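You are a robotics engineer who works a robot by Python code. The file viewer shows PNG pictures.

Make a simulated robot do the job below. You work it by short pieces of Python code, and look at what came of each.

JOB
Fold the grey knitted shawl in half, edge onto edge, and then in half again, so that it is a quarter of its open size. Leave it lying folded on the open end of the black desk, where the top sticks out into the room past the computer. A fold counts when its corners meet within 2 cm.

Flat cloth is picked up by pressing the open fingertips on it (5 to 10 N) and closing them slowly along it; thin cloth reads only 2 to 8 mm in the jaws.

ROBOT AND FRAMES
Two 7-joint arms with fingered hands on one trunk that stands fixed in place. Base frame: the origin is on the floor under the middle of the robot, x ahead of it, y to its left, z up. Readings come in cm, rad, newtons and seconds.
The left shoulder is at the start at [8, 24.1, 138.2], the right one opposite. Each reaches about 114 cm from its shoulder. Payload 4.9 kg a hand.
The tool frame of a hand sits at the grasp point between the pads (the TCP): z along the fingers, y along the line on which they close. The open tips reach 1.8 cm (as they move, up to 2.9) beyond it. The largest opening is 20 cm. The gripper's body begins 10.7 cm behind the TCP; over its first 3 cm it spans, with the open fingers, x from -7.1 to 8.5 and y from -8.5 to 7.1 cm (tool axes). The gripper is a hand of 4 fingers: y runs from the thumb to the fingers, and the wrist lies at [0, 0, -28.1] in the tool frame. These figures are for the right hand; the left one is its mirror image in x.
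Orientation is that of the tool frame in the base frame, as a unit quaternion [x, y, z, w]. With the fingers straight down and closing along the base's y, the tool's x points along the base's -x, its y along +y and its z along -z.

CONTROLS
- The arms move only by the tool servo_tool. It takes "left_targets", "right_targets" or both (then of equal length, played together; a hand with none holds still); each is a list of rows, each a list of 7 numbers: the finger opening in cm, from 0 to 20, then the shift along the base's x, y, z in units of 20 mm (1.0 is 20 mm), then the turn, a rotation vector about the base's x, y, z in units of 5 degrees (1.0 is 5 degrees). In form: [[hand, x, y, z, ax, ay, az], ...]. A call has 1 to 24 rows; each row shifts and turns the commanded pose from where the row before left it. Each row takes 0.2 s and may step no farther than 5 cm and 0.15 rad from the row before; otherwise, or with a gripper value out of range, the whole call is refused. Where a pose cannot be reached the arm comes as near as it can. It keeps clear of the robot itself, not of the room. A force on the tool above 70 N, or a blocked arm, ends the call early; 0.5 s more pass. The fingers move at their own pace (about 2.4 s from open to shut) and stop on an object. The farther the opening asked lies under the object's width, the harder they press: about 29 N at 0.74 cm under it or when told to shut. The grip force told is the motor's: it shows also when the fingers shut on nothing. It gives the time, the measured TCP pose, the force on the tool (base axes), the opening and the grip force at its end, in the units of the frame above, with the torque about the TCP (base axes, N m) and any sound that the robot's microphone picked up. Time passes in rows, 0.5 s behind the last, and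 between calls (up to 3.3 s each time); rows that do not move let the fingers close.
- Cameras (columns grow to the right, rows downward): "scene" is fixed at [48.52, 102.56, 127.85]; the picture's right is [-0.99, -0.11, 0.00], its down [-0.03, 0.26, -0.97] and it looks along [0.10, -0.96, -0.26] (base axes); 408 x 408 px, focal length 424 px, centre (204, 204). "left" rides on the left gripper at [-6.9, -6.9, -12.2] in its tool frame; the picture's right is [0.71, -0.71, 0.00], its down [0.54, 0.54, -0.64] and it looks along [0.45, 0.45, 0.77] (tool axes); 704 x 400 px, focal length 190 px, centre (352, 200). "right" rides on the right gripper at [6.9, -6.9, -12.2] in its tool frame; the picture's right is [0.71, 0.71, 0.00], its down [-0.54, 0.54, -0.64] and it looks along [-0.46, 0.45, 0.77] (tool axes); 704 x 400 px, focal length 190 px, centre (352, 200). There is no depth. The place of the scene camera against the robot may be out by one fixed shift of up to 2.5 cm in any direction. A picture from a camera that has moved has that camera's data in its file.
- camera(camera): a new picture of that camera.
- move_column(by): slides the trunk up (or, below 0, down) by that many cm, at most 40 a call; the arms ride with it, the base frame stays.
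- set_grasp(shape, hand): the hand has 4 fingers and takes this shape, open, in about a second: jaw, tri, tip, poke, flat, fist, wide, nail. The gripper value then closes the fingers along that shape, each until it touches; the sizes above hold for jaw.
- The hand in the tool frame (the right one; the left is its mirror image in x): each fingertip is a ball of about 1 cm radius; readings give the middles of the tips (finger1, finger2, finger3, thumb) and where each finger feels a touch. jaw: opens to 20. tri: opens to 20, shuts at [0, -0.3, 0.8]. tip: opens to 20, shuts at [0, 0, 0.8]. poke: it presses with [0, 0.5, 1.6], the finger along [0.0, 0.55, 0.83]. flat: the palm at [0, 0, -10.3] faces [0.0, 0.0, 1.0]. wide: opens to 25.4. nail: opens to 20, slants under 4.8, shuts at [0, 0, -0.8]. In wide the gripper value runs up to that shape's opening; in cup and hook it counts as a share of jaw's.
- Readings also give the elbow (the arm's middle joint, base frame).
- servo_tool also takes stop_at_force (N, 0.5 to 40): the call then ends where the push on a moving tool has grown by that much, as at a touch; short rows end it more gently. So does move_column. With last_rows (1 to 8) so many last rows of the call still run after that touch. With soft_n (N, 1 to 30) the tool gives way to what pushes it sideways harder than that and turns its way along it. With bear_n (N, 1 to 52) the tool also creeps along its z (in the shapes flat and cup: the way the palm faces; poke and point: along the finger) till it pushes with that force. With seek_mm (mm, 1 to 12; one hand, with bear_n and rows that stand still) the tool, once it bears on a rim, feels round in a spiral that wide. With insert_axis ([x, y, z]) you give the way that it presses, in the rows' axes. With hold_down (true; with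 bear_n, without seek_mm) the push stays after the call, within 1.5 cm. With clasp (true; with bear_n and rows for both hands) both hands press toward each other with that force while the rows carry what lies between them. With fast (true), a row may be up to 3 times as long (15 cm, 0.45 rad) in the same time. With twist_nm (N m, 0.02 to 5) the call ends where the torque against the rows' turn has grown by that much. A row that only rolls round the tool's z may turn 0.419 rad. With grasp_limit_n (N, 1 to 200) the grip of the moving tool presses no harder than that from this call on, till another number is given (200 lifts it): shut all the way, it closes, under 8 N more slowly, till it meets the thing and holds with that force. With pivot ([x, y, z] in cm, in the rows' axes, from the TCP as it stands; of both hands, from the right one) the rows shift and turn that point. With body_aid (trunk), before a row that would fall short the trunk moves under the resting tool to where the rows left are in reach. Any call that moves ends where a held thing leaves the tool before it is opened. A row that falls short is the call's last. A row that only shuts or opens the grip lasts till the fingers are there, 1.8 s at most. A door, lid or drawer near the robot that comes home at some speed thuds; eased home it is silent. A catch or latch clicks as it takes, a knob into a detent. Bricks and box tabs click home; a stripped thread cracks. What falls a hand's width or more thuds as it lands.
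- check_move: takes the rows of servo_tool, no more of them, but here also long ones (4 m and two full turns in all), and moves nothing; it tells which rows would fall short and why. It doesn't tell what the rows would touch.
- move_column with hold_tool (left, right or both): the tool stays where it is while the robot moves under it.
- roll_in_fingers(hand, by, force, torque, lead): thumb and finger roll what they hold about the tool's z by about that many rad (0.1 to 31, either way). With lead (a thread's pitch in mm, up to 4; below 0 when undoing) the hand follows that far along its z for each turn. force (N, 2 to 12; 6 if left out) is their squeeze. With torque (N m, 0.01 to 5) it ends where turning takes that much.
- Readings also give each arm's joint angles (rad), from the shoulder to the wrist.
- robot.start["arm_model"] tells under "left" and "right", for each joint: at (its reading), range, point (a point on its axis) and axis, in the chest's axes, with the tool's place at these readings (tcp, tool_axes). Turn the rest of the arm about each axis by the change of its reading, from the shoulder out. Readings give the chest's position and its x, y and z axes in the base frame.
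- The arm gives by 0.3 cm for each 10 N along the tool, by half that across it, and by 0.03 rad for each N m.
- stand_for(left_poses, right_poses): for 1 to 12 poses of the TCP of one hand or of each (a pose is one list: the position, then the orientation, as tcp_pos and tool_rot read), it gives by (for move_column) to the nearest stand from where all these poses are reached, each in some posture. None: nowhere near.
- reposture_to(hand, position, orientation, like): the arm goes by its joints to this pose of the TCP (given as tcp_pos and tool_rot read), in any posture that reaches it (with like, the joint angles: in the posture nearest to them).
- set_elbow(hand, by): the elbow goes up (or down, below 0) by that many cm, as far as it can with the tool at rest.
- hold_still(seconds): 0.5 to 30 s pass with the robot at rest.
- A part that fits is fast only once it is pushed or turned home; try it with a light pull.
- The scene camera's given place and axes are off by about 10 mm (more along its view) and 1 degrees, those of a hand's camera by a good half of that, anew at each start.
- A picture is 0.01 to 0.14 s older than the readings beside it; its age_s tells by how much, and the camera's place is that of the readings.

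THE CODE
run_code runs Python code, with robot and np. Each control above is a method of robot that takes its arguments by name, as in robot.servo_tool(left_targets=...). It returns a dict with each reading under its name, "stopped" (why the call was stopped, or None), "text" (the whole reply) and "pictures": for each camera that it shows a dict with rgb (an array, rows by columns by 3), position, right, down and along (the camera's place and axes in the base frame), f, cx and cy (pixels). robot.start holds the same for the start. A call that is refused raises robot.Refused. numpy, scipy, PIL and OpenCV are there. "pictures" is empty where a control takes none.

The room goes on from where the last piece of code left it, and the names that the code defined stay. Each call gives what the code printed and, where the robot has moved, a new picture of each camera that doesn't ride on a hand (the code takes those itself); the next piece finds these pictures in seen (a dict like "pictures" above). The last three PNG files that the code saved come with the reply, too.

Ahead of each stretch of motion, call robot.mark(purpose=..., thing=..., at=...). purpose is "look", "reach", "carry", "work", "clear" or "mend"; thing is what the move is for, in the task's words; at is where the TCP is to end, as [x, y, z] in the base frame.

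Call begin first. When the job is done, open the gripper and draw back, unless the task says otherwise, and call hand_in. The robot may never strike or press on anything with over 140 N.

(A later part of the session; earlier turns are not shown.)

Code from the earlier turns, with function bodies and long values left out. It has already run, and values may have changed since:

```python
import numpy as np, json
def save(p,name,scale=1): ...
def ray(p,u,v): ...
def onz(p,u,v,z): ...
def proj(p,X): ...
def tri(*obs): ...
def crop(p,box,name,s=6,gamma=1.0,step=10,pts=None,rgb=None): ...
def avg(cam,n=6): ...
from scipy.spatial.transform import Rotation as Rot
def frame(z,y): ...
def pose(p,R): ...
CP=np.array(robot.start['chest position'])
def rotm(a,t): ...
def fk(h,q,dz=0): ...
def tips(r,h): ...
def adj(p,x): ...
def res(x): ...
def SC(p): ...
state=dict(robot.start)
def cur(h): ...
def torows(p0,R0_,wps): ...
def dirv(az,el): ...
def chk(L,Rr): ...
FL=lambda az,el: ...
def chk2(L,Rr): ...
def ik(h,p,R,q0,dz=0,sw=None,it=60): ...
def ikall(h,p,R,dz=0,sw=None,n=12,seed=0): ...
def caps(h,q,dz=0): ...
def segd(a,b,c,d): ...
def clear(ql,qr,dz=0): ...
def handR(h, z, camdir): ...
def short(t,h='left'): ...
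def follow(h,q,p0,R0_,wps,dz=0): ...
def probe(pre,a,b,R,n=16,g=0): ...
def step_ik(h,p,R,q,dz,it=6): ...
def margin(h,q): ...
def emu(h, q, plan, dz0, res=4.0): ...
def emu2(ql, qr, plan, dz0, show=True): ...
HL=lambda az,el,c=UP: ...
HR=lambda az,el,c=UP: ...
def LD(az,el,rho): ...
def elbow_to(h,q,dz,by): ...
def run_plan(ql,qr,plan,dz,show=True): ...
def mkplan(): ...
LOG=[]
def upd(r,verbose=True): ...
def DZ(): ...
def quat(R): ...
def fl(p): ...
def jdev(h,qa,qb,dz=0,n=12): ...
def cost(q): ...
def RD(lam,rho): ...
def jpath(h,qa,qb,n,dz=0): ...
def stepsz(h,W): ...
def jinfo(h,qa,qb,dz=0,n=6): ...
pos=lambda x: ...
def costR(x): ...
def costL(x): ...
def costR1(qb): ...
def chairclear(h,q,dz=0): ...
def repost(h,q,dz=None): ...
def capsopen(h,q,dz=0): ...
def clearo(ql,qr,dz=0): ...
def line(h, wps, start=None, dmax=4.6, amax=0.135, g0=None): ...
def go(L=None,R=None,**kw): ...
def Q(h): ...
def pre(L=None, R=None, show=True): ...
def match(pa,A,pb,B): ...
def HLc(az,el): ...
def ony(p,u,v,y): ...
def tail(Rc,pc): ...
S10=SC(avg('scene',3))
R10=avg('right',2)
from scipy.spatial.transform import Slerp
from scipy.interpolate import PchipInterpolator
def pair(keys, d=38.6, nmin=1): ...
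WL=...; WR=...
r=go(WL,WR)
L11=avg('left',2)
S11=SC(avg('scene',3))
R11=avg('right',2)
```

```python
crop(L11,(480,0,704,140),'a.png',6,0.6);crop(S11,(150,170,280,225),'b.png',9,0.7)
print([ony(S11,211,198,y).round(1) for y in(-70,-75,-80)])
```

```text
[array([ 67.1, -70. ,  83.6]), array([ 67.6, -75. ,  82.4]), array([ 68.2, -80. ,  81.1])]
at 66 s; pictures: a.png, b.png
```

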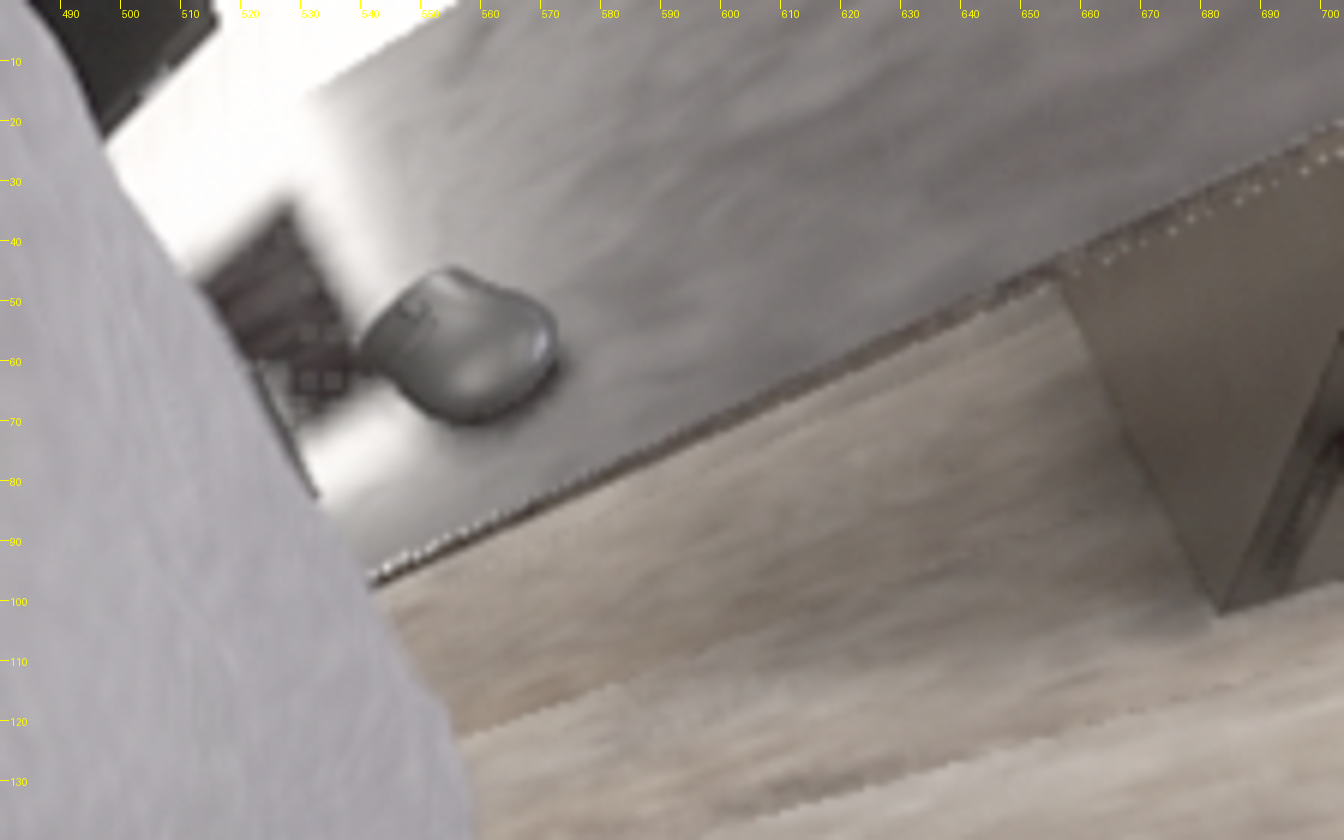

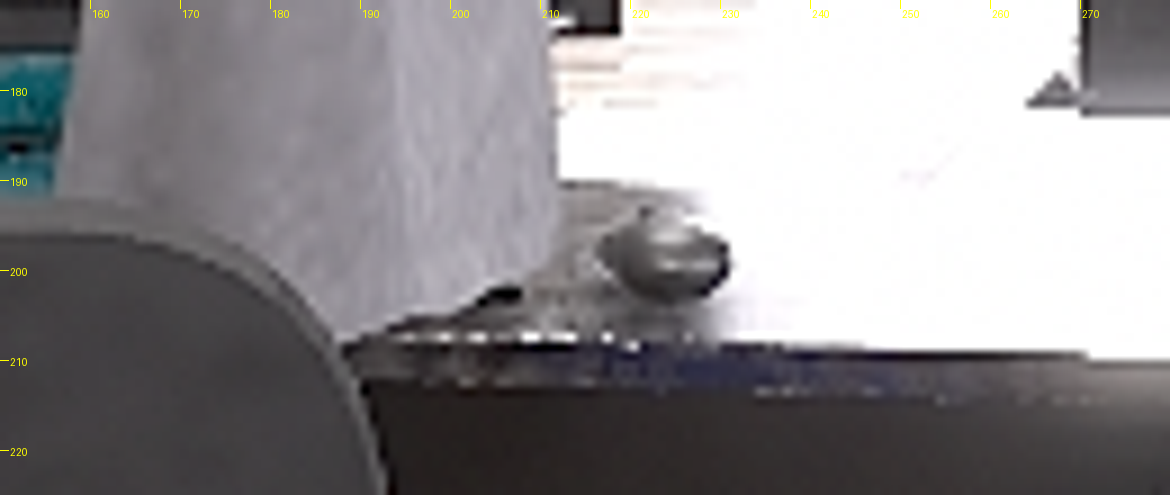

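```python
match(L11,[(545,94.5),(580,78),(620,59),(660,40),(700,21)],S11,[(190,207.3),(220,208),(270,209.5),(330,211),(379,212.5)])
print('mouse',tri((L11,557,57),(S11,224,198.5)),onz(L11,573,56,77).round(1),'paper',onz(L11,532,16,75.8).round(1),onz(L11,556,0,75.8).round(1),'cab foot',tri((L11,684,102),(S11,280,351)))
print(ony(S11,219,150,-112).round(1))
def Pk(name,x,yl,z,RL,RR,dz,dx=0,d=38.4): return (name,[x,yl,z],RL,[x+dx,yl-np.sqrt(d*d-dx*dx),z],RR,dz)
planB=[('go',[56,-58,164],LD(-70,-18,50),[54,-96.3,163],RD(25,35),36),
('elbow',16,18),
Pk('go2',28,-77,161,LD(-90,-15,45),RD(28,15),36),
Pk('start',8,-79,157,LD(-106,-12,45),RD(22,-5),36),
Pk('mid',30,-79,138,LD(-86,-24,45),RD(30,15),36),
Pk('hold',30,-79,138,LD(-86,-24,45),RD(30,15),-2),
Pk('end1',52,-78,117,LD(-69,-12,45),RD(38,35),-2),
Pk('hold',52,-78,117,LD(-69,-12,45),RD(38,35),-20),
Pk('arc1',35,-79,111,LD(-84,-12,45),RD(35,25),-20),
Pk('arc2',19,-79,99,LD(-98,-15,45),RD(23,12),-20),
Pk('col',19,-79,79,LD(-98,-15,45),RD(23,12),-40),
Pk('place',11,-79,79,LD(-104,-15,45),RD(20,8),-40)]
_=run_plan(Q('left'),Q('right'),planB,36)
```

```text
(545, 94.5) [211.8 207.8] (array([ 68.5, -83.2,  75.7]), [0.31, 0.31])
(580, 78) [229.1 208.3] (array([ 60.1, -83.3,  75.7]), [0.18, 0.18])
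(620, 59) [247.3 208.8] (array([ 51.8, -83.6,  75.6]), [0.2, 0.2])
(660, 40) [265.5 209.4] (array([ 44.3, -84. ,  75.3]), [0.47, 0.47])
(700, 21) [275.5 209.6] (array([ 39.2, -84. ,  75.4]), [0.13, 0.13])
mouse (array([ 63.4, -94.4,  77.5]), [0.09, 0.09]) [ 59.8 -91.8  77. ] paper [  66.3 -119.1   75.8] [  59.4 -118.6   75.8] cab foot (array([ 34.1, -89. ,  -0.1]), [0.31, 0.31])
[  67.4 -112.    98.5]
go      L [-0.7  0.9 -0.4  1.5  0.4 -1.   1.4] e0.0 (0.73, 6) [ 34.  -2. 149.] | R [ 1.5  1.1 -0.7  1.5  0.7 -1.6 -1.2] e0.0 (0.29, 6) [ 13. -66. 158.] 22.6 ('cam', 'fo')
elbow [-0.3  1.3 -1.3  1.5  0.6 -0.7  2.2] [ 49.   8. 165.] [ 1.8  1.5 -1.3  1.5  1.2 -1.1 -0.9] [  2. -69. 174.]
go2     L [-0.8  1.3 -1.3  1.1  0.6 -0.5  2.2] e0.0 (0.76, 7) [ 36.  -9. 164.] | R [ 1.8  1.6 -1.3  1.   1.3 -1.3 -1.6] e3.2 (0.03, 1) [  0. -68. 176.] 12.2 ('cam', 'fo')
start   L [-1.   1.3 -1.4  1.1  0.7 -0.3  2.2] e0.0 (0.78, 7) [ 30. -14. 163.] | R [ 1.8  1.6 -1.4  0.7  1.2 -1.4 -2. ] e5.5 (0.03, 1) [  0. -68. 177.] 2.1 ('cam', 'up')
mid     L [-1.   1.2 -1.4  0.7  0.6 -0.3  2.1] e0.0 (0.64, 4) [ 28. -13. 159.] | R [ 1.8  1.3 -1.3  0.8  1.1 -1.  -1.6] e5.5 (0.03, 1) [  3. -67. 163.] 3.5 ('cam', 'up')
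hold    L [-0.9  1.6 -1.3  0.9  1.1 -0.7  1.9] e0.0 (0.52, 2) [ 33. -13. 140.] | R [ 1.6  1.8 -1.1  0.6  1.3 -1.4 -1.8] e0.0 (0.08, 1) [  9. -68. 146.] 3.7 ('cam', 'fo')
end1    L [-0.9  1.3 -1.2  0.6  0.3 -0.3  2.5] e0.0 (0.51, 7) [ 32. -12. 126.] | R [ 1.6  1.4 -1.2  0.9  1.  -0.9 -1.3] e0.0 (0.2, 1) [ 12. -68. 130.] 6.4 ('cam', 'fo')
hold    L [-0.8  1.6 -1.3  0.7  0.7 -0.4  2.3] e0.0 (0.55, 7) [ 35. -12. 118.] | R [ 1.5  1.6 -1.1  0.7  1.1 -1.1 -1.4] e0.0 (0.3, 1) [ 15. -68. 122.] 12.2 ('cam', 'fo')
arc1    L [-0.8  1.4 -1.4  1.   0.6 -0.4  2.3] e0.0 (0.64, 2) [ 36. -11. 113.] | R [ 1.8  1.6 -1.1  0.9  1.2 -1.2 -1.5] e0.0 (0.1, 1) [  3. -69. 119.] 12.2 ('cam', 'fo')
arc2    L [-0.9  1.3 -1.5  1.   0.6 -0.3  2.3] e0.0 (0.69, 7) [ 33. -12. 108.] | R [ 1.8  1.5 -1.2  0.8  1.3 -1.3 -1.9] e1.0 (0.03, 1) [ -0. -68. 117.] 7.1 ('cam', 'up')
col     L [-0.9  1.3 -1.5  1.   0.6 -0.3  2.3] e0.0 (0.73, 7) [ 33. -12.  88.] | R [ 1.8  1.5 -1.2  0.8  1.3 -1.3 -1.9] e0.9 (0.03, 1) [ -0. -68.  97.] 7.0 ('cam', 'up')
place   L [-0.9  1.3 -1.5  1.1  0.7 -0.3  2.3] e0.0 (0.73, 7) [ 31. -13.  89.] | R [ 1.8  1.5 -1.2  0.7  1.2 -1.4 -2. ] e3.6 (0.03, 1) [ -0. -68.  98.] 2.6 ('cam', 'up')
at 66 s; pictures: none, as the robot has not moved
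```

```python
def RDw(p,rho,dz,dist=82.5,lo=12,hi=60):
    # outward lean that keeps the right wrist at the given distance from the shoulder
    sh=np.array([8,-24,138.1+dz]);best=None
    for lam in np.arange(lo,hi,0.5):
        R=RD(lam,rho)
        if np.linalg.norm(np.array(p)-28.1*R[:,2]-sh)<=dist: return R
    return R
def LDw(p,rho,dz,daz=-8,el=-15):
    az=np.degrees(np.arctan2(p[1]-24.2,p[0]-8));return LD(az+daz,el,rho)
def K(name,x,z,dz,rr,daz=-10,el=-15,rl=45,dist=82.5,yl=None,d=38.4,dx=2.2):
    yl=-81+(x-9)*0.06 if yl is None else yl
    a=np.array([x,yl,z]);b=a+[dx,-np.sqrt(d*d-dx*dx),0]
    return (name,a,LDw(a,rl,dz,daz,el),b,RDw(b,rr,dz,dist),dz)
planB=[K('go',48,163,36,25,-4,-14,yl=-76,dx=0,dist=81),
('elbow',14,18),
K('go2',28,161,36,12,-10,-14),
K('start',8,157,36,0,-14,-12),
K('mid',29,139,36,12,-5,-22),
K('hold',29,139,-4,12,-5,-22),
K('end1',50,117,-4,30,-1,-10),
K('col',50,110,-11,30,-1,-10),
K('hold',50,110,-40,30,-1,-4),
K('arc1',34,110,-40,25,-6,-8),
K('arc2',23,103,-40,20,-10,-10),
K('arc3',16,93,-40,15,-12,-12),
K('place',11,80,-40,12,-13,-15)]
_=run_plan(Q('left'),Q('right'),planB,36)
print([round(float(np.degrees(np.arcsin(-k[4][1,2])))) for k in planB if k[0]!='elbow'])
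```

```text
go      L [-1.   1.1 -0.4  0.9  0.2 -0.6  1.6] e0.0 (0.74, 6) [ 29. -12. 157.] | R [ 1.5  1.4 -0.7  0.9  0.7 -1.3 -1.5] e0.0 (0.29, 6) [ 16. -68. 168.] 10.3 ('cam', 'fo')
elbow [-0.7  1.5 -1.6  0.9  0.5 -0.4  2.6] [ 39.  -9. 172.] [ 1.6  1.9 -1.9  0.9  1.8 -0.8 -1.3] [ 11. -67. 186.]
go2     L [-0.8  1.5 -1.6  1.   0.5 -0.3  2.6] e0.0 (0.36, 7) [ 35. -12. 171.] | R [ 1.7  1.8 -1.9  0.8  1.8 -1.  -1.7] e0.0 (0.14, 1) [  5. -68. 185.] 11.6 ('cam', 'fo')
start   L [-1.   1.4 -1.6  1.   0.5 -0.2  2.6] e0.0 (0.38, 7) [ 28. -15. 167.] | R [ 1.8  1.8 -2.   0.8  1.9 -1.  -1.9] e6.3 (0.03, 1) [  0. -67. 185.] 5.8 ('fo', 'sh')
mid     L [-1.   1.3 -1.6  0.7  0.4 -0.3  2.6] e0.0 (0.39, 7) [ 27. -14. 160.] | R [ 1.7  1.6 -2.1  0.8  1.8 -0.7 -1.5] e3.9 (0.03, 1) [  7. -69. 175.] 7.2 ('fo', 'sh')
hold    L [-0.9  1.8 -1.6  0.9  1.2 -0.6  2.1] e0.0 (0.36, 2) [ 31. -13. 144.] | R [ 1.7  2.1 -2.   0.8  1.9 -1.  -1.6] e0.0 (0.1, 2) [  6. -64. 154.] 3.3 ('cam', 'fo')
end1    L [-0.9  1.4 -1.5  0.6  0.1 -0.3  2.9] e0.0 (0.1, 7) [ 33. -12. 126.] | R [ 1.5  1.8 -2.1  0.8  1.8 -0.6 -1.2] e0.0 (0.12, 2) [ 15. -68. 142.] 5.4 ('cam', 'fo')
col     L [-0.9  1.4 -1.5  0.6  0.1 -0.3  2.9] e0.0 (0.1, 7) [ 33. -12. 119.] | R [ 1.5  1.8 -2.1  0.8  1.8 -0.6 -1.2] e0.0 (0.37, 1) [ 15. -68. 135.] 13.9 ('cam', 'fo')
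hold    L [-0.9  1.8 -1.6  0.7  0.7 -0.4  2.6] e0.0 (0.13, 7) [ 34. -12. 106.] | R [ 1.4  2.1 -2.1  0.8  1.7 -0.7 -1. ] e0.0 (0.05, 2) [ 17. -63. 119.] 4.8 ('cam', 'fo')
arc1    L [-0.8  1.8 -1.6  0.9  0.9 -0.4  2.5] e0.0 (0.35, 2) [ 34. -11. 109.] | R [ 1.7  2.1 -1.9  0.8  2.  -0.9 -1.5] e0.0 (0.04, 2) [  7. -63. 120.] 5.5 ('cam', 'fo')
arc2    L [-0.9  1.7 -1.6  1.   0.8 -0.4  2.5] e0.0 (0.37, 2) [ 33. -12. 105.] | R [ 1.8  2.  -1.9  0.8  2.  -1.  -1.7] e0.3 (0.03, 1) [  1. -64. 117.] 6.3 ('cam', 'fo')
arc3    L [-0.9  1.6 -1.6  1.1  0.7 -0.3  2.6] e0.0 (0.44, 7) [ 32. -14. 100.] | R [ 1.8  2.  -1.9  0.8  2.1 -1.  -1.8] e6.0 (0.03, 1) [  1. -66. 114.] 5.9 ('cam', 'fo')
place   L [-1.   1.4 -1.6  1.   0.6 -0.3  2.6] e0.0 (0.44, 7) [ 29. -15.  92.] | R [ 1.8  1.9 -2.1  0.8  2.2 -0.9 -2. ] e7.4 (0.03, 1) [ -0. -67. 109.] 6.4 ('fo', 'sh')
[35, 30, 28, 31, 40, 39, 39, 56, 45, 37, 32, 28]
at 66 s; pictures: none, as the robot has not moved
```

```python
def keypair(k,n): return (k[1],k[3]-k[1],k[2],k[4],n)
k=K('go',47,164,36,22,-4,-14,55,yl=-76,dx=0,dist=81)
WL,WR=pair([([62,-56,165],[-5,-38,-2],LD(-66,-18,55),RD(26,32),7),keypair(k,9)],d=38.5)
print(stepsz('left',WL),stepsz('right',WR));pre(WL,WR)
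robot.mark(purpose='carry',thing='grey knitted shawl',at=fl(WR[-1][0]))
r=go(WL,WR)
r=upd(robot.set_elbow(hand='right',by=19))
r=upd(robot.set_elbow(hand='left',by=11))
L12=avg('left',2);S12=SC(avg('scene',3));R12=avg('right',2)
save(L12,'a.png',2);save(R12,'b.png',2);crop(S12,(180,0,408,260),'c.png',4,0.7)
```

```text
[3.742 0.021] [3.937 0.029]
left 16 [-1.    1.11 -0.41  0.94  0.26 -0.66  1.48] e0.00 (0.76, 6) [ 29. -12. 158.]
right 16 [ 1.46  1.37 -0.71  0.91  0.65 -1.36 -1.53] e0.00 (0.3, 6) [ 15. -68. 169.]
clear (np.float64(8.8), 'cam', 'fo') | every row is in reach
t 73.9 stopped None dz 36.4
  left [46.88, -75.81, 163.78] q [-0.99  1.07 -0.39  1.03  0.24 -0.71  1.49] el [28.56, -11.13, 156.1] w 1.78 gf 14.4 F [-0.4, 0.2, -1.9]
  right [46.95, -114.71, 163.71] q [ 1.48  1.35 -0.7   0.98  0.64 -1.39 -1.51] el [14.46, -68.16, 167.6] w 0.02 gf 15.1 F [-0.4, 0.0, -1.1]
   ["left joints allow a turn about the tool's z of: [6.283, -2.269]", "right joints allow a turn about the tool's z of: [4.887, -1.571]"]
t 76.9 stopped None dz 37.7
  left [46.83, -75.75, 163.86] q [-0.98  1.05 -0.42  1.03  0.24 -0.69  1.5 ] el [29.24, -10.84, 156.86] w 1.78 gf 15.1 F [-0.2, -1.3, -0.9]
  right [47.02, -114.7, 163.78] q [ 1.66  1.68 -1.5   0.99  1.31 -1.03 -1.26] el [8.28, -68.74, 180.92] w 0.02 gf 15.2 F [-0.6, 0.8, 0.0]
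t 79.2 stopped None dz 37.6
  left [46.99, -75.64, 163.96] q [-0.69  1.4  -1.36  1.03  0.4  -0.53  2.3 ] el [39.26, -7.18, 168.81] w 1.78 gf 15.2 F [-0.7, -0.3, -0.3]
  right [47.0, -114.66, 163.79] q [ 1.66  1.68 -1.5   0.99  1.3  -1.03 -1.26] el [8.16, -68.88, 180.73] w 0.02 gf 14.9 F [-0.2, 0.4, -1.1]
at 79 s; pictures: scene, a.png, b.png, c.png
```

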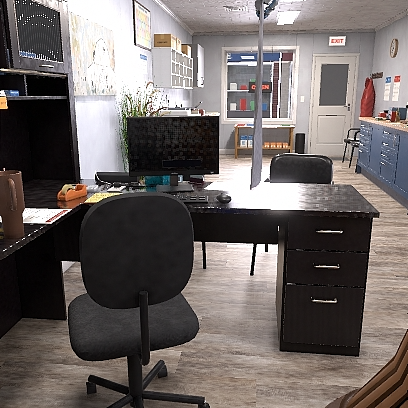

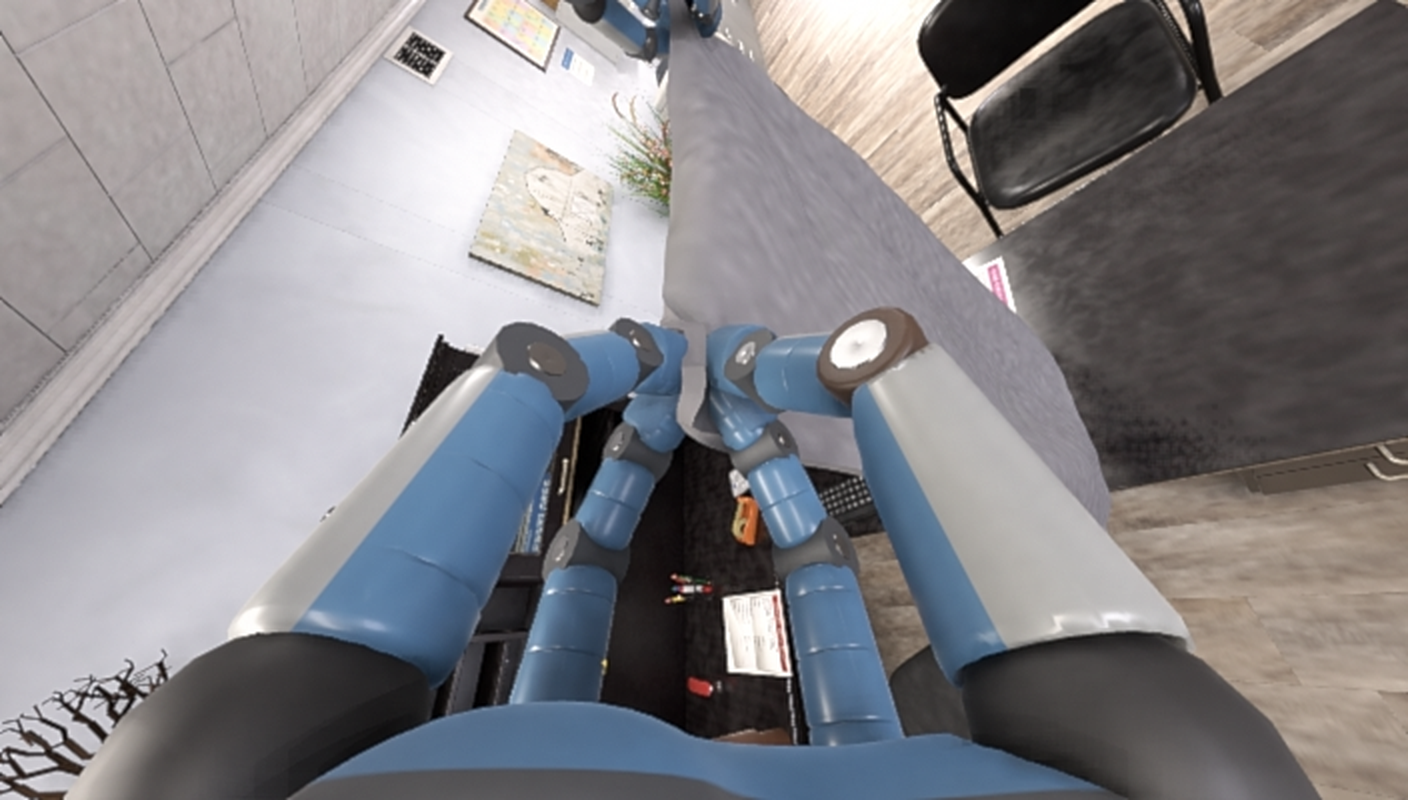

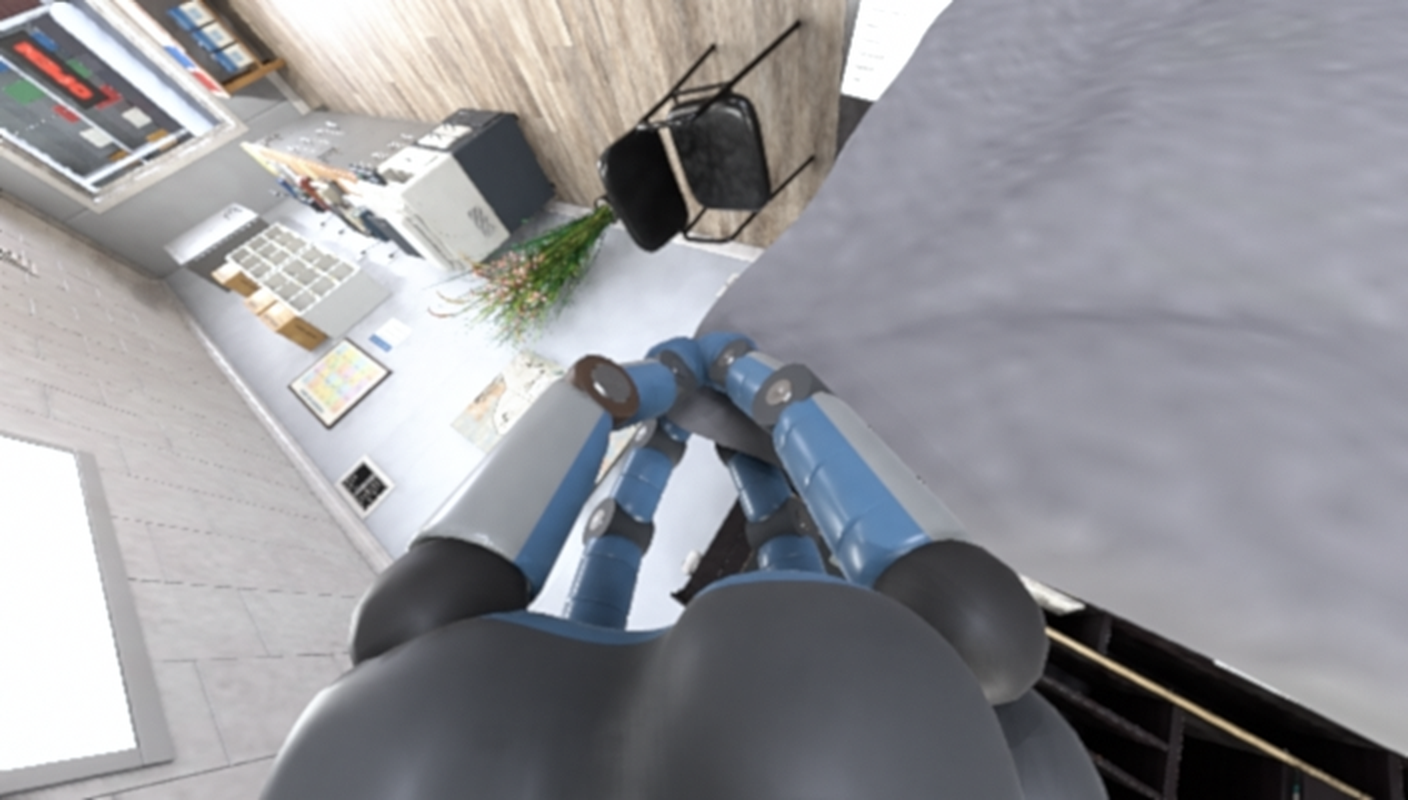

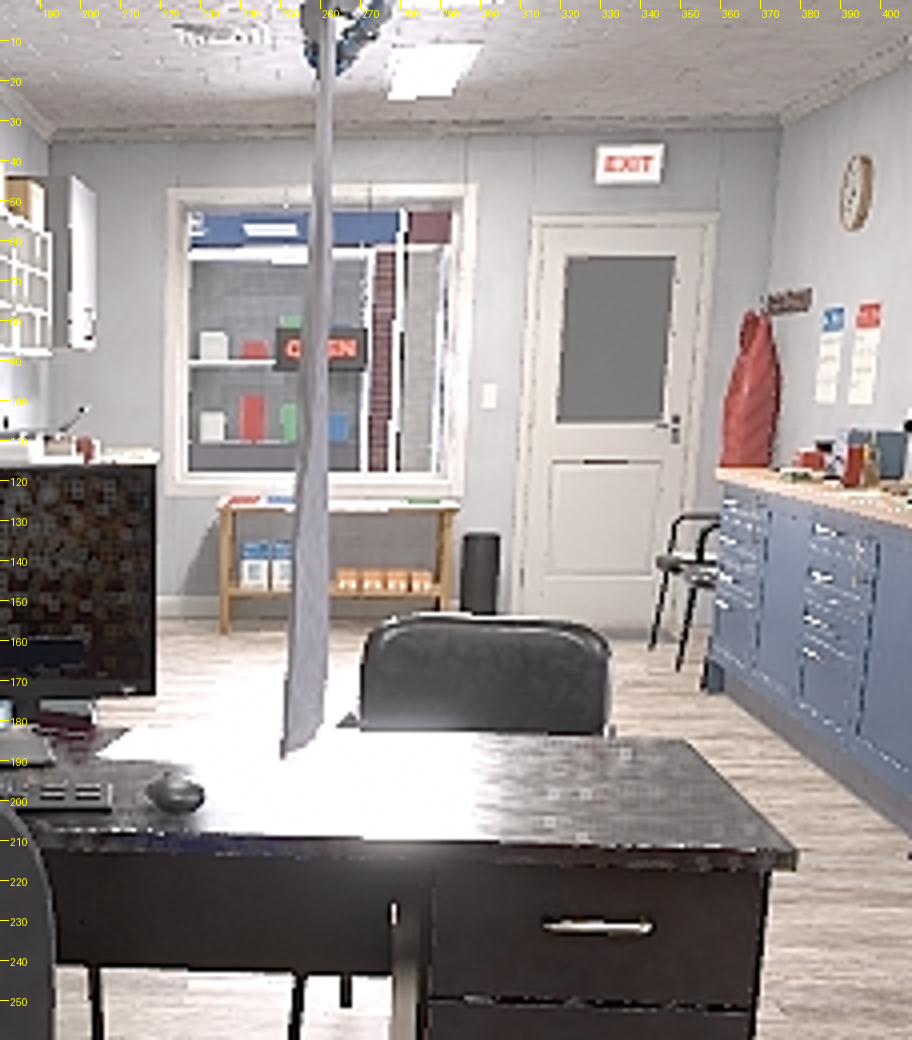

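```python
crop(L12,(450,100,620,300),'a.png',6,0.7)
print(tri((S12,251,189.5),(L12,554,263)))
match(L12,[(510,160),(525,178),(535,205),(545,230)],S12,[(251,189.5),(259,184),(261,175),(262,160)])
print(state['chest position'],state['chest axes'])
for h in('left','right'):print(fk(h,Q(h),DZ())[0].round(2),state[h+'_tcp_pos'])
for rec in LOG[::3]:
    d=rec['chest position'][2]-CP[2];print([(np.array(rec[h+'_tcp_pos'])-fk(h,rec[h+'_joint angles'],d)[0]).round(1).tolist() for h in('left','right')],rec['chest position'])
def dry(plan):
    d0=DZ();L=[];Rr=[]
    for k in plan:
        o=np.array([0,0,d0-k[5]]);L.append((np.array(k[1])+o,k[2],0));Rr.append((np.array(k[3])+o,k[4],0))
    print([(i+1,k[0]) for i,k in enumerate(plan)]);print(chk2(L,Rr))
d0=DZ()
planB=[K('go2',28,161,d0,12,-10,-14,55,84),
K('start',8,157,d0,0,-14,-12,55,85),
K('mid',29,139,d0,12,-5,-22,55,84),
K('hold',29,139,-2,12,-5,-22,55,84),
K('end1',50,117,-2,30,-1,-10,55,83),
K('hold',50,110,-40,30,-1,-4,55,83),
K('arc1',34,110,-40,25,-6,-8,55,83),
K('arc2',23,103,-40,20,-10,-10,55,84),
K('arc3',16,93,-40,12,-12,-12,55,85),
K('place',11,80,-40,10,-13,-15,55,85)]
_=run_plan(Q('left'),Q('right'),planB,d0);dry(planB)
```

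```text
(array([ 49.9, -76.2,  86.1]), [0.52, 0.52])
(510, 160) [256.8 185.5] (array([  47.9, -118.7,   78.9]), [0.04, 0.04])
(525, 178) [261. 175.] (array([  45.7, -105.1,   87.1]), [0.25, 0.25])
(535, 205) [259. 184.] (array([ 46.9, -95.4,  84.6]), [0.01, 0.01])
(545, 230) [262. 160.] (array([ 46. , -83.7,  97.9]), [0.02, 0.02])
[0.58, -1.01, 175.69] [[1.0, 0.0001, -0.0031], [0.0, 1.0, 0.0058], [0.0031, -0.0058, 1.0]]
[ 46.44 -74.68 164.63] [46.99, -75.64, 163.96]
[  46.38 -113.59  164.56] [47.0, -114.66, 163.79]
[[0.6, -0.1, -0.2], [0.7, 0.2, -0.2]] [0.77, -0.02, 138.2]
[[0.4, -0.2, -0.3], [0.4, -0.3, -0.4]] [0.48, -0.31, 102.44]
[[0.3, -0.2, -0.2], [0.4, -0.2, -0.6]] [0.44, -0.19, 102.19]
[[0.6, 0.1, -0.2], [0.4, -0.1, -0.0]] [0.41, -0.03, 142.09]
[[0.6, -0.8, -0.3], [0.7, -0.7, -0.4]] [0.73, -0.68, 174.2]
[[0.6, -1.0, -0.7], [0.6, -1.1, -0.8]] [0.58, -1.01, 175.69]
go2     L [-0.8  1.4 -1.4  1.   0.5 -0.4  2.2] e0.0 (0.71, 7) [ 34. -12. 168.] | R [ 1.7  1.7 -1.5  0.7  1.5 -1.2 -1.7] e0.0 (0.16, 1) [  7. -69. 180.] 8.2 ('cam', 'up')
start   L [-1.   1.3 -1.5  1.   0.5 -0.2  2.2] e0.0 (0.78, 7) [ 27. -15. 166.] | R [ 1.8  1.7 -1.5  0.6  1.5 -1.3 -2. ] e0.0 (0.05, 1) [  1. -68. 179.] 5.4 ('cam', 'up')
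mid     L [-1.   1.2 -1.4  0.6  0.4 -0.3  2.2] e0.0 (0.6, 4) [ 26. -14. 160.] | R [ 1.7  1.4 -1.6  0.7  1.3 -0.9 -1.7] e0.0 (0.04, 1) [  7. -68. 169.] 6.9 ('cam', 'up')
hold    L [-0.9  1.7 -1.4  0.9  1.  -0.7  1.9] e0.0 (0.49, 2) [ 32. -14. 141.] | R [ 1.7  1.9 -1.4  0.7  1.4 -1.2 -1.7] e0.0 (0.11, 1) [  7. -67. 149.] 1.8 ('cam', 'fo')
end1    L [-0.9  1.3 -1.3  0.6  0.  -0.3  2.5] e0.0 (0.49, 7) [ 32. -12. 125.] | R [ 1.5  1.5 -1.5  0.8  1.3 -0.8 -1.3] e0.0 (0.19, 1) [ 14. -69. 135.] 4.1 ('cam', 'fo')
hold    L [-0.9  1.7 -1.3  0.7  0.6 -0.4  2.2] e0.0 (0.5, 2) [ 34. -12. 103.] | R [ 1.5  1.9 -1.5  0.8  1.2 -1.  -1.1] e0.0 (0.28, 2) [ 16. -66. 112.] 5.2 ('cam', 'fo')
arc1    L [-0.8  1.7 -1.4  0.9  0.8 -0.5  2.1] e0.0 (0.47, 2) [ 34. -12. 104.] | R [ 1.7  1.9 -1.4  0.8  1.4 -1.1 -1.5] e0.0 (0.17, 1) [  7. -66. 113.] 5.8 ('cam', 'fo')
arc2    L [-0.9  1.6 -1.4  1.   0.8 -0.5  2.1] e0.0 (0.49, 2) [ 33. -13. 101.] | R [ 1.8  1.8 -1.3  0.7  1.5 -1.3 -1.8] e0.0 (0.08, 1) [  3. -67. 111.] 3.7 ('cam', 'fo')
arc3    L [-0.9  1.5 -1.4  1.1  0.7 -0.4  2.1] e0.0 (0.58, 2) [ 32. -14.  95.] | R [ 1.8  1.8 -1.4  0.6  1.5 -1.3 -1.9] e0.0 (0.07, 1) [  2. -68. 107.] 0.8 ('cam', 'up')
place   L [-1.   1.4 -1.5  1.   0.7 -0.3  2.1] e0.0 (0.7, 2) [ 29. -15.  89.] | R [ 1.8  1.6 -1.4  0.6  1.5 -1.3 -2. ] e0.3 (0.03, 1) [  0. -68. 101.] 1.7 ('cam', 'up')
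[(1, 'go2'), (2, 'start'), (3, 'mid'), (4, 'hold'), (5, 'end1'), (6, 'hold'), (7, 'arc1'), (8, 'arc2'), (9, 'arc3'), (10, 'place')]
every row is in reach
at 81 s; pictures: scene, a.png
```

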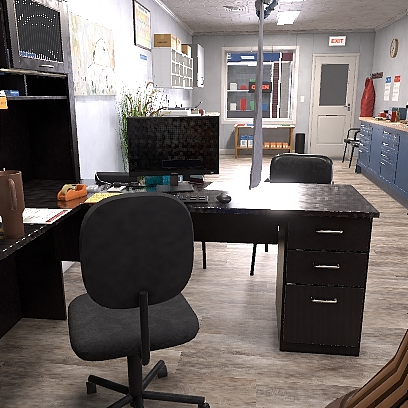

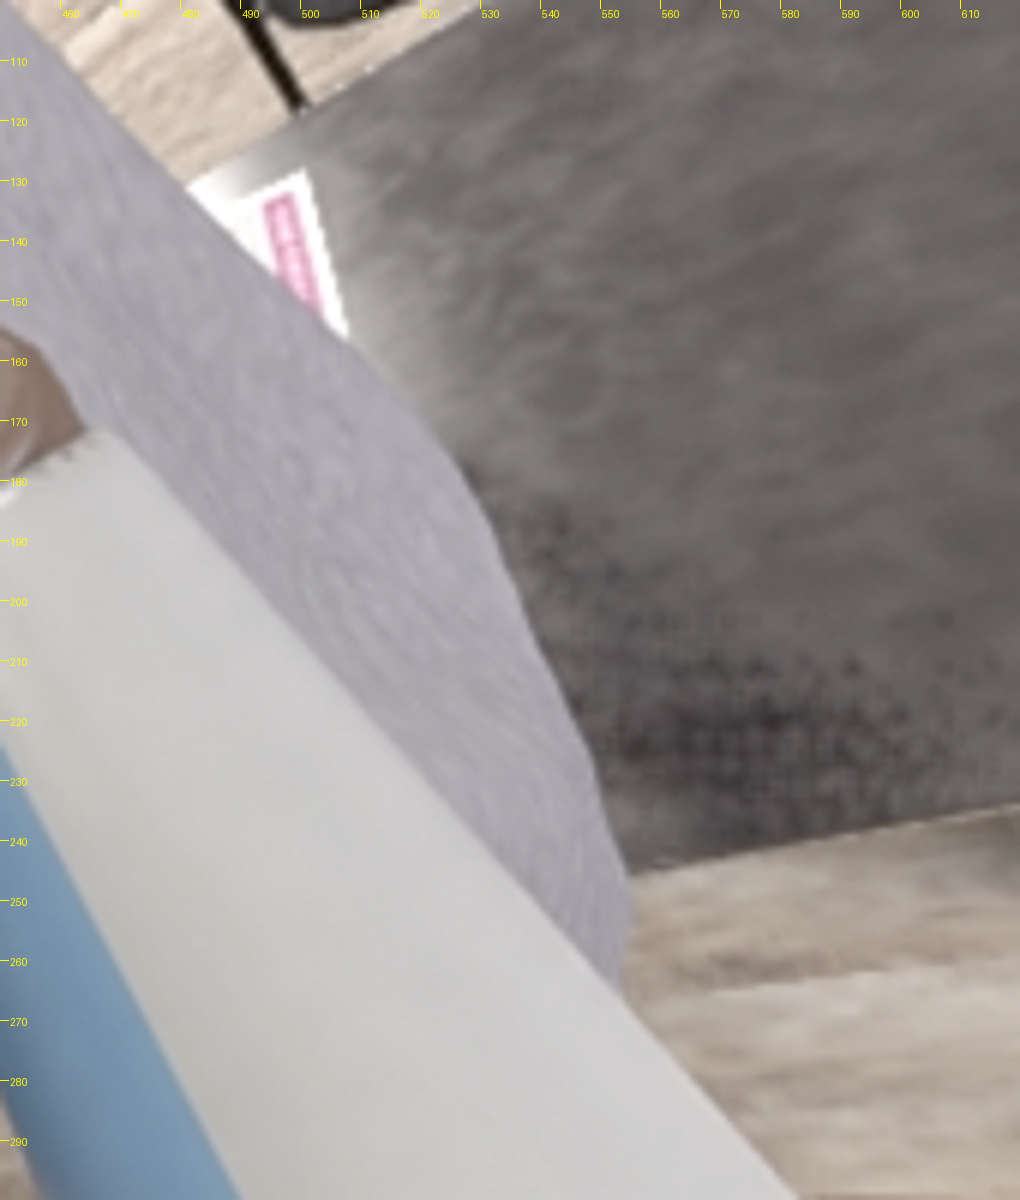

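```python
print('paper',onz(L12,508,156,75.6).round(1),onz(L12,501,128,75.6).round(1),'edge',onz(L12,555,246,75.6).round(1),onz(L12,620,233.5,75.6).round(1),'far',onz(L12,500,118,75.6).round(1))
d0=DZ()
k1=K('go2',28,161,d0,12,-10,-14,55,84);k2=K('start',4.5,157.5,d0,-4,-15,-12,55,85)
WL,WR=pair([keypair(k1,6),keypair(k2,9)],d=38.7)
print(stepsz('left',WL),stepsz('right',WR));pre(WL,WR)
k3=K('start',6,157.5,d0,-2,-15,-12,55,85)
WL3,WR3=pair([keypair(k1,6),keypair(k3,9)],d=38.7);pre(WL3,WR3)
```

```text
paper [  48.2 -122.8   75.6] [  45.5 -138.    75.6] edge [ 48.6 -82.5  75.6] [ 34.1 -82.9  75.6] far [  44.  -143.5   75.6]
[3.521 0.046] [2.994 0.039]
left 15 [-1.05  1.36 -1.49  0.96  0.62 -0.2   2.2 ] e0.05 (0.73, 7) [ 26. -16. 167.]
right 15 [ 1.82  1.66 -1.56  0.53  1.43 -1.29 -2.07] e0.05 (0.05, 1) [  1. -68. 180.]
clear (np.float64(4.7), 'cam', 'up') | every row is in reach
left 15 [-1.03  1.36 -1.49  0.96  0.61 -0.21  2.2 ] e0.05 (0.73, 7) [ 27. -16. 167.]
right 15 [ 1.82  1.66 -1.54  0.54  1.44 -1.28 -2.05] e0.04 (0.05, 1) [  1. -68. 180.]
clear (np.float64(4.8), 'cam', 'up') | every row is in reach
at 81 s; pictures: scene
```

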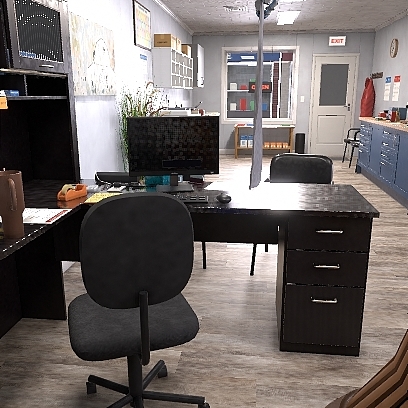

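```python
k2a=K('start',7.5,158,d0,-2,-14,-12,55,85)
WL,WR=pair([keypair(k1,7),keypair(k2a,7),keypair(k2,4)],d=38.7)
pre(WL,WR)
robot.mark(purpose='carry',thing='grey knitted shawl',at=fl(WR[-1][0]))
r=go(WL,WR)
L13=avg('left',2);S13=SC(avg('scene',3));R13=avg('right',2)
save(L13,'a.png',2);crop(S13,(280,100,408,240),'c.png',7,0.7)
```

```text
left 18 [-1.05  1.36 -1.5   0.95  0.61 -0.2   2.21] e0.05 (0.73, 7) [ 26. -16. 167.]
right 18 [ 1.82  1.66 -1.56  0.52  1.43 -1.29 -2.07] e0.05 (0.05, 1) [  1. -68. 180.]
clear (np.float64(4.7), 'cam', 'up') | every row is in reach
t 85.9 stopped None dz 36.8
  left [4.57, -81.36, 157.45] q [-1.03  1.35 -1.45  1.02  0.6  -0.26  2.18] el [27.19, -15.45, 165.54] w 1.78 gf 15.1 F [0.9, -0.4, -0.8]
  right [6.55, -119.78, 157.36] q [ 1.88  1.67 -1.52  0.65  1.39 -1.32 -2.02] el [-1.7, -67.76, 179.22] w 0.02 gf 15.1 F [0.8, 0.4, -0.9]
   ["left joints allow a turn about the tool's z of: [3.316, -2.443]", "right joints allow a turn about the tool's z of: [5.061, -0.873]"]
at 86 s; pictures: scene, a.png, c.png
```

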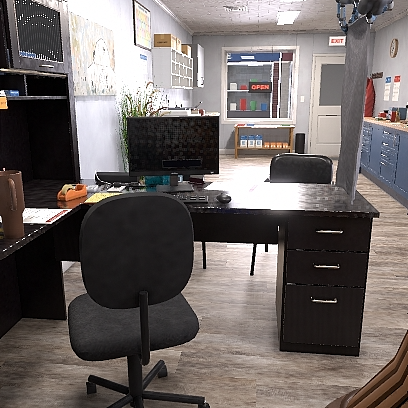

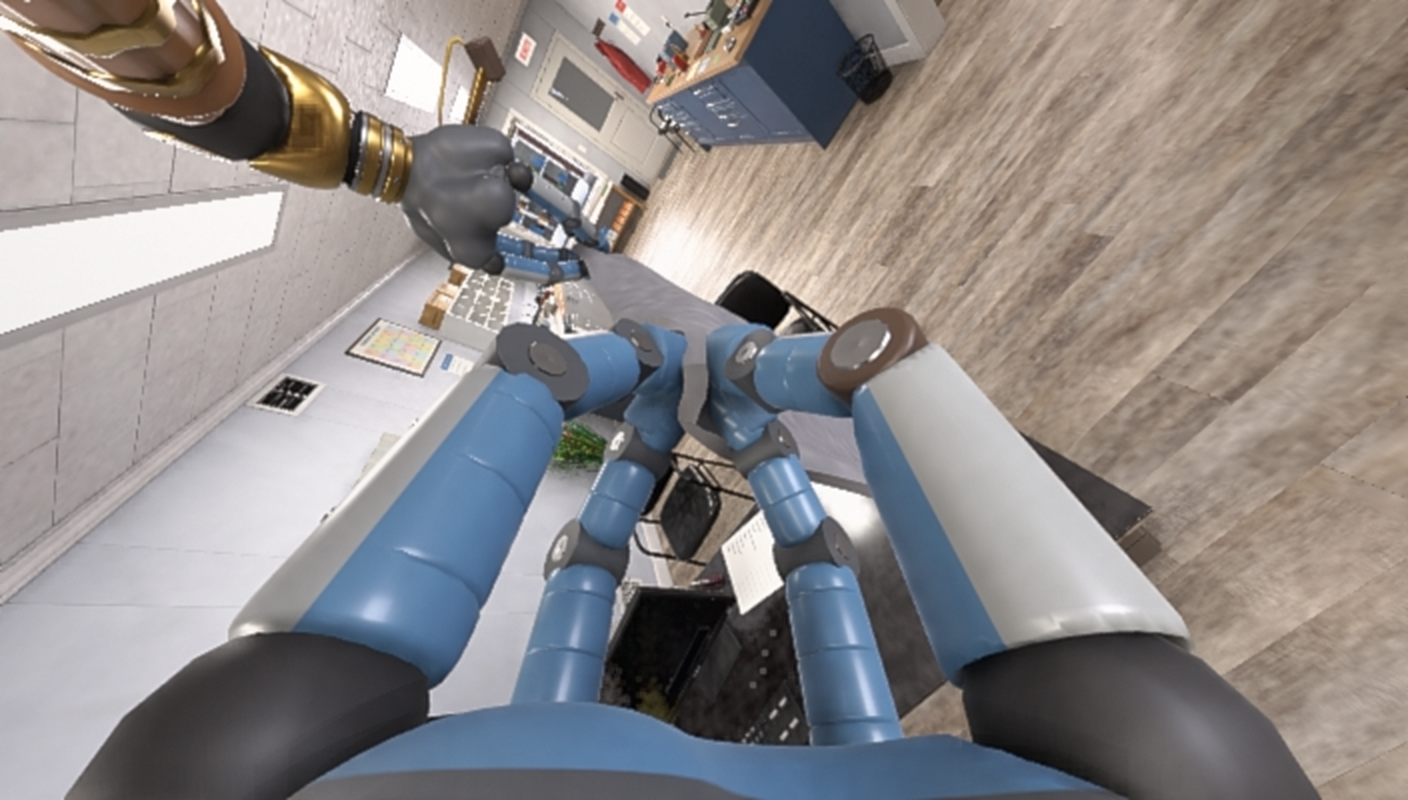

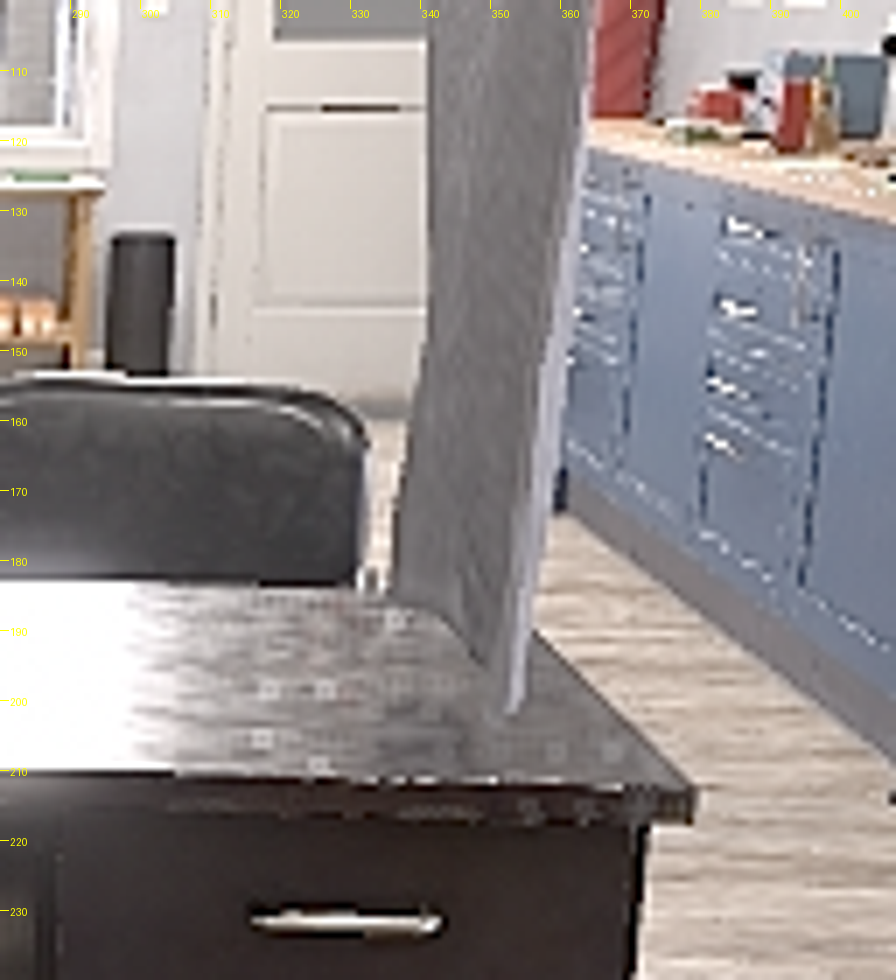

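```python
CP0=np.array(robot.start['chest position']);CP=CP0.copy()
def DZ(): return state['chest position'][2]-CP0[2]
def sync():
    global CP
    CP=CP0.copy();d=DZ()
    CP=CP0+np.mean([np.array(state[h+'_tcp_pos'])-fk(h,Q(h),d)[0] for h in('left','right')],0)
def RDw(p,rho,dz,dist=82.5,lo=10,hi=60):
    sh=np.array([8,-24,138.1+dz])+CP-CP0
    for lam in np.arange(lo,hi,0.25):
        R=RD(lam,rho)
        if np.linalg.norm(np.array(p)-28.1*R[:,2]-sh)<=dist: return R
    return R
sync();print(CP-CP0)
d0=DZ()
ks=[(K('a',8,154,d0,0,-14,-13,55,84.7),4),(K('b',14,151,d0,4,-12,-15,55,84.3),4),(K('c',21,145.5,d0,8,-9,-18,55,84),5)]
WL,WR=pair([keypair(k,n) for k,n in ks],d=38.7)
pre(WL,WR)
robot.mark(purpose='work',thing='lay the grey knitted shawl on the desk',at=fl(WR[-1][0]))
r=go(WL,WR)
L14=avg('left',2);S14=SC(avg('scene',3));R14=avg('right',2)
save(L14,'a.png',2);crop(S14,(280,130,408,240),'c.png',8,0.7)
```

```text
[ 0.19228426 -0.99402189 -0.78251309]
left 13 [-0.94  1.2  -1.38  0.94  0.39 -0.35  2.2 ] e0.03 (0.8, 7) [ 30. -13. 159.]
right 13 [ 1.74  1.51 -1.49  0.65  1.41 -1.17 -1.84] e2.61 (0.03, 1) [  4. -70. 172.]
clear (np.float64(4.3), 'cam', 'up') | every row is in reach
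t 93.1 stopped None dz 36.0
  left [21.27, -80.42, 145.64] q [-0.94  1.2  -1.36  0.94  0.39 -0.35  2.19] el [29.87, -12.15, 158.71] w 1.78 gf 14.9 F [0.7, -1.1, -0.4]
  right [23.41, -119.18, 145.48] q [ 1.74  1.53 -1.53  0.64  1.45 -1.15 -1.84] el [4.58, -68.68, 172.67] w 0.02 gf 14.4 F [-0.8, 0.1, -1.5]
   ["left joints allow a turn about the tool's z of: [6.283, -2.967]", "right joints allow a turn about the tool's z of: [4.887, -1.047]"]
at 93 s; pictures: scene, a.png, c.png
```

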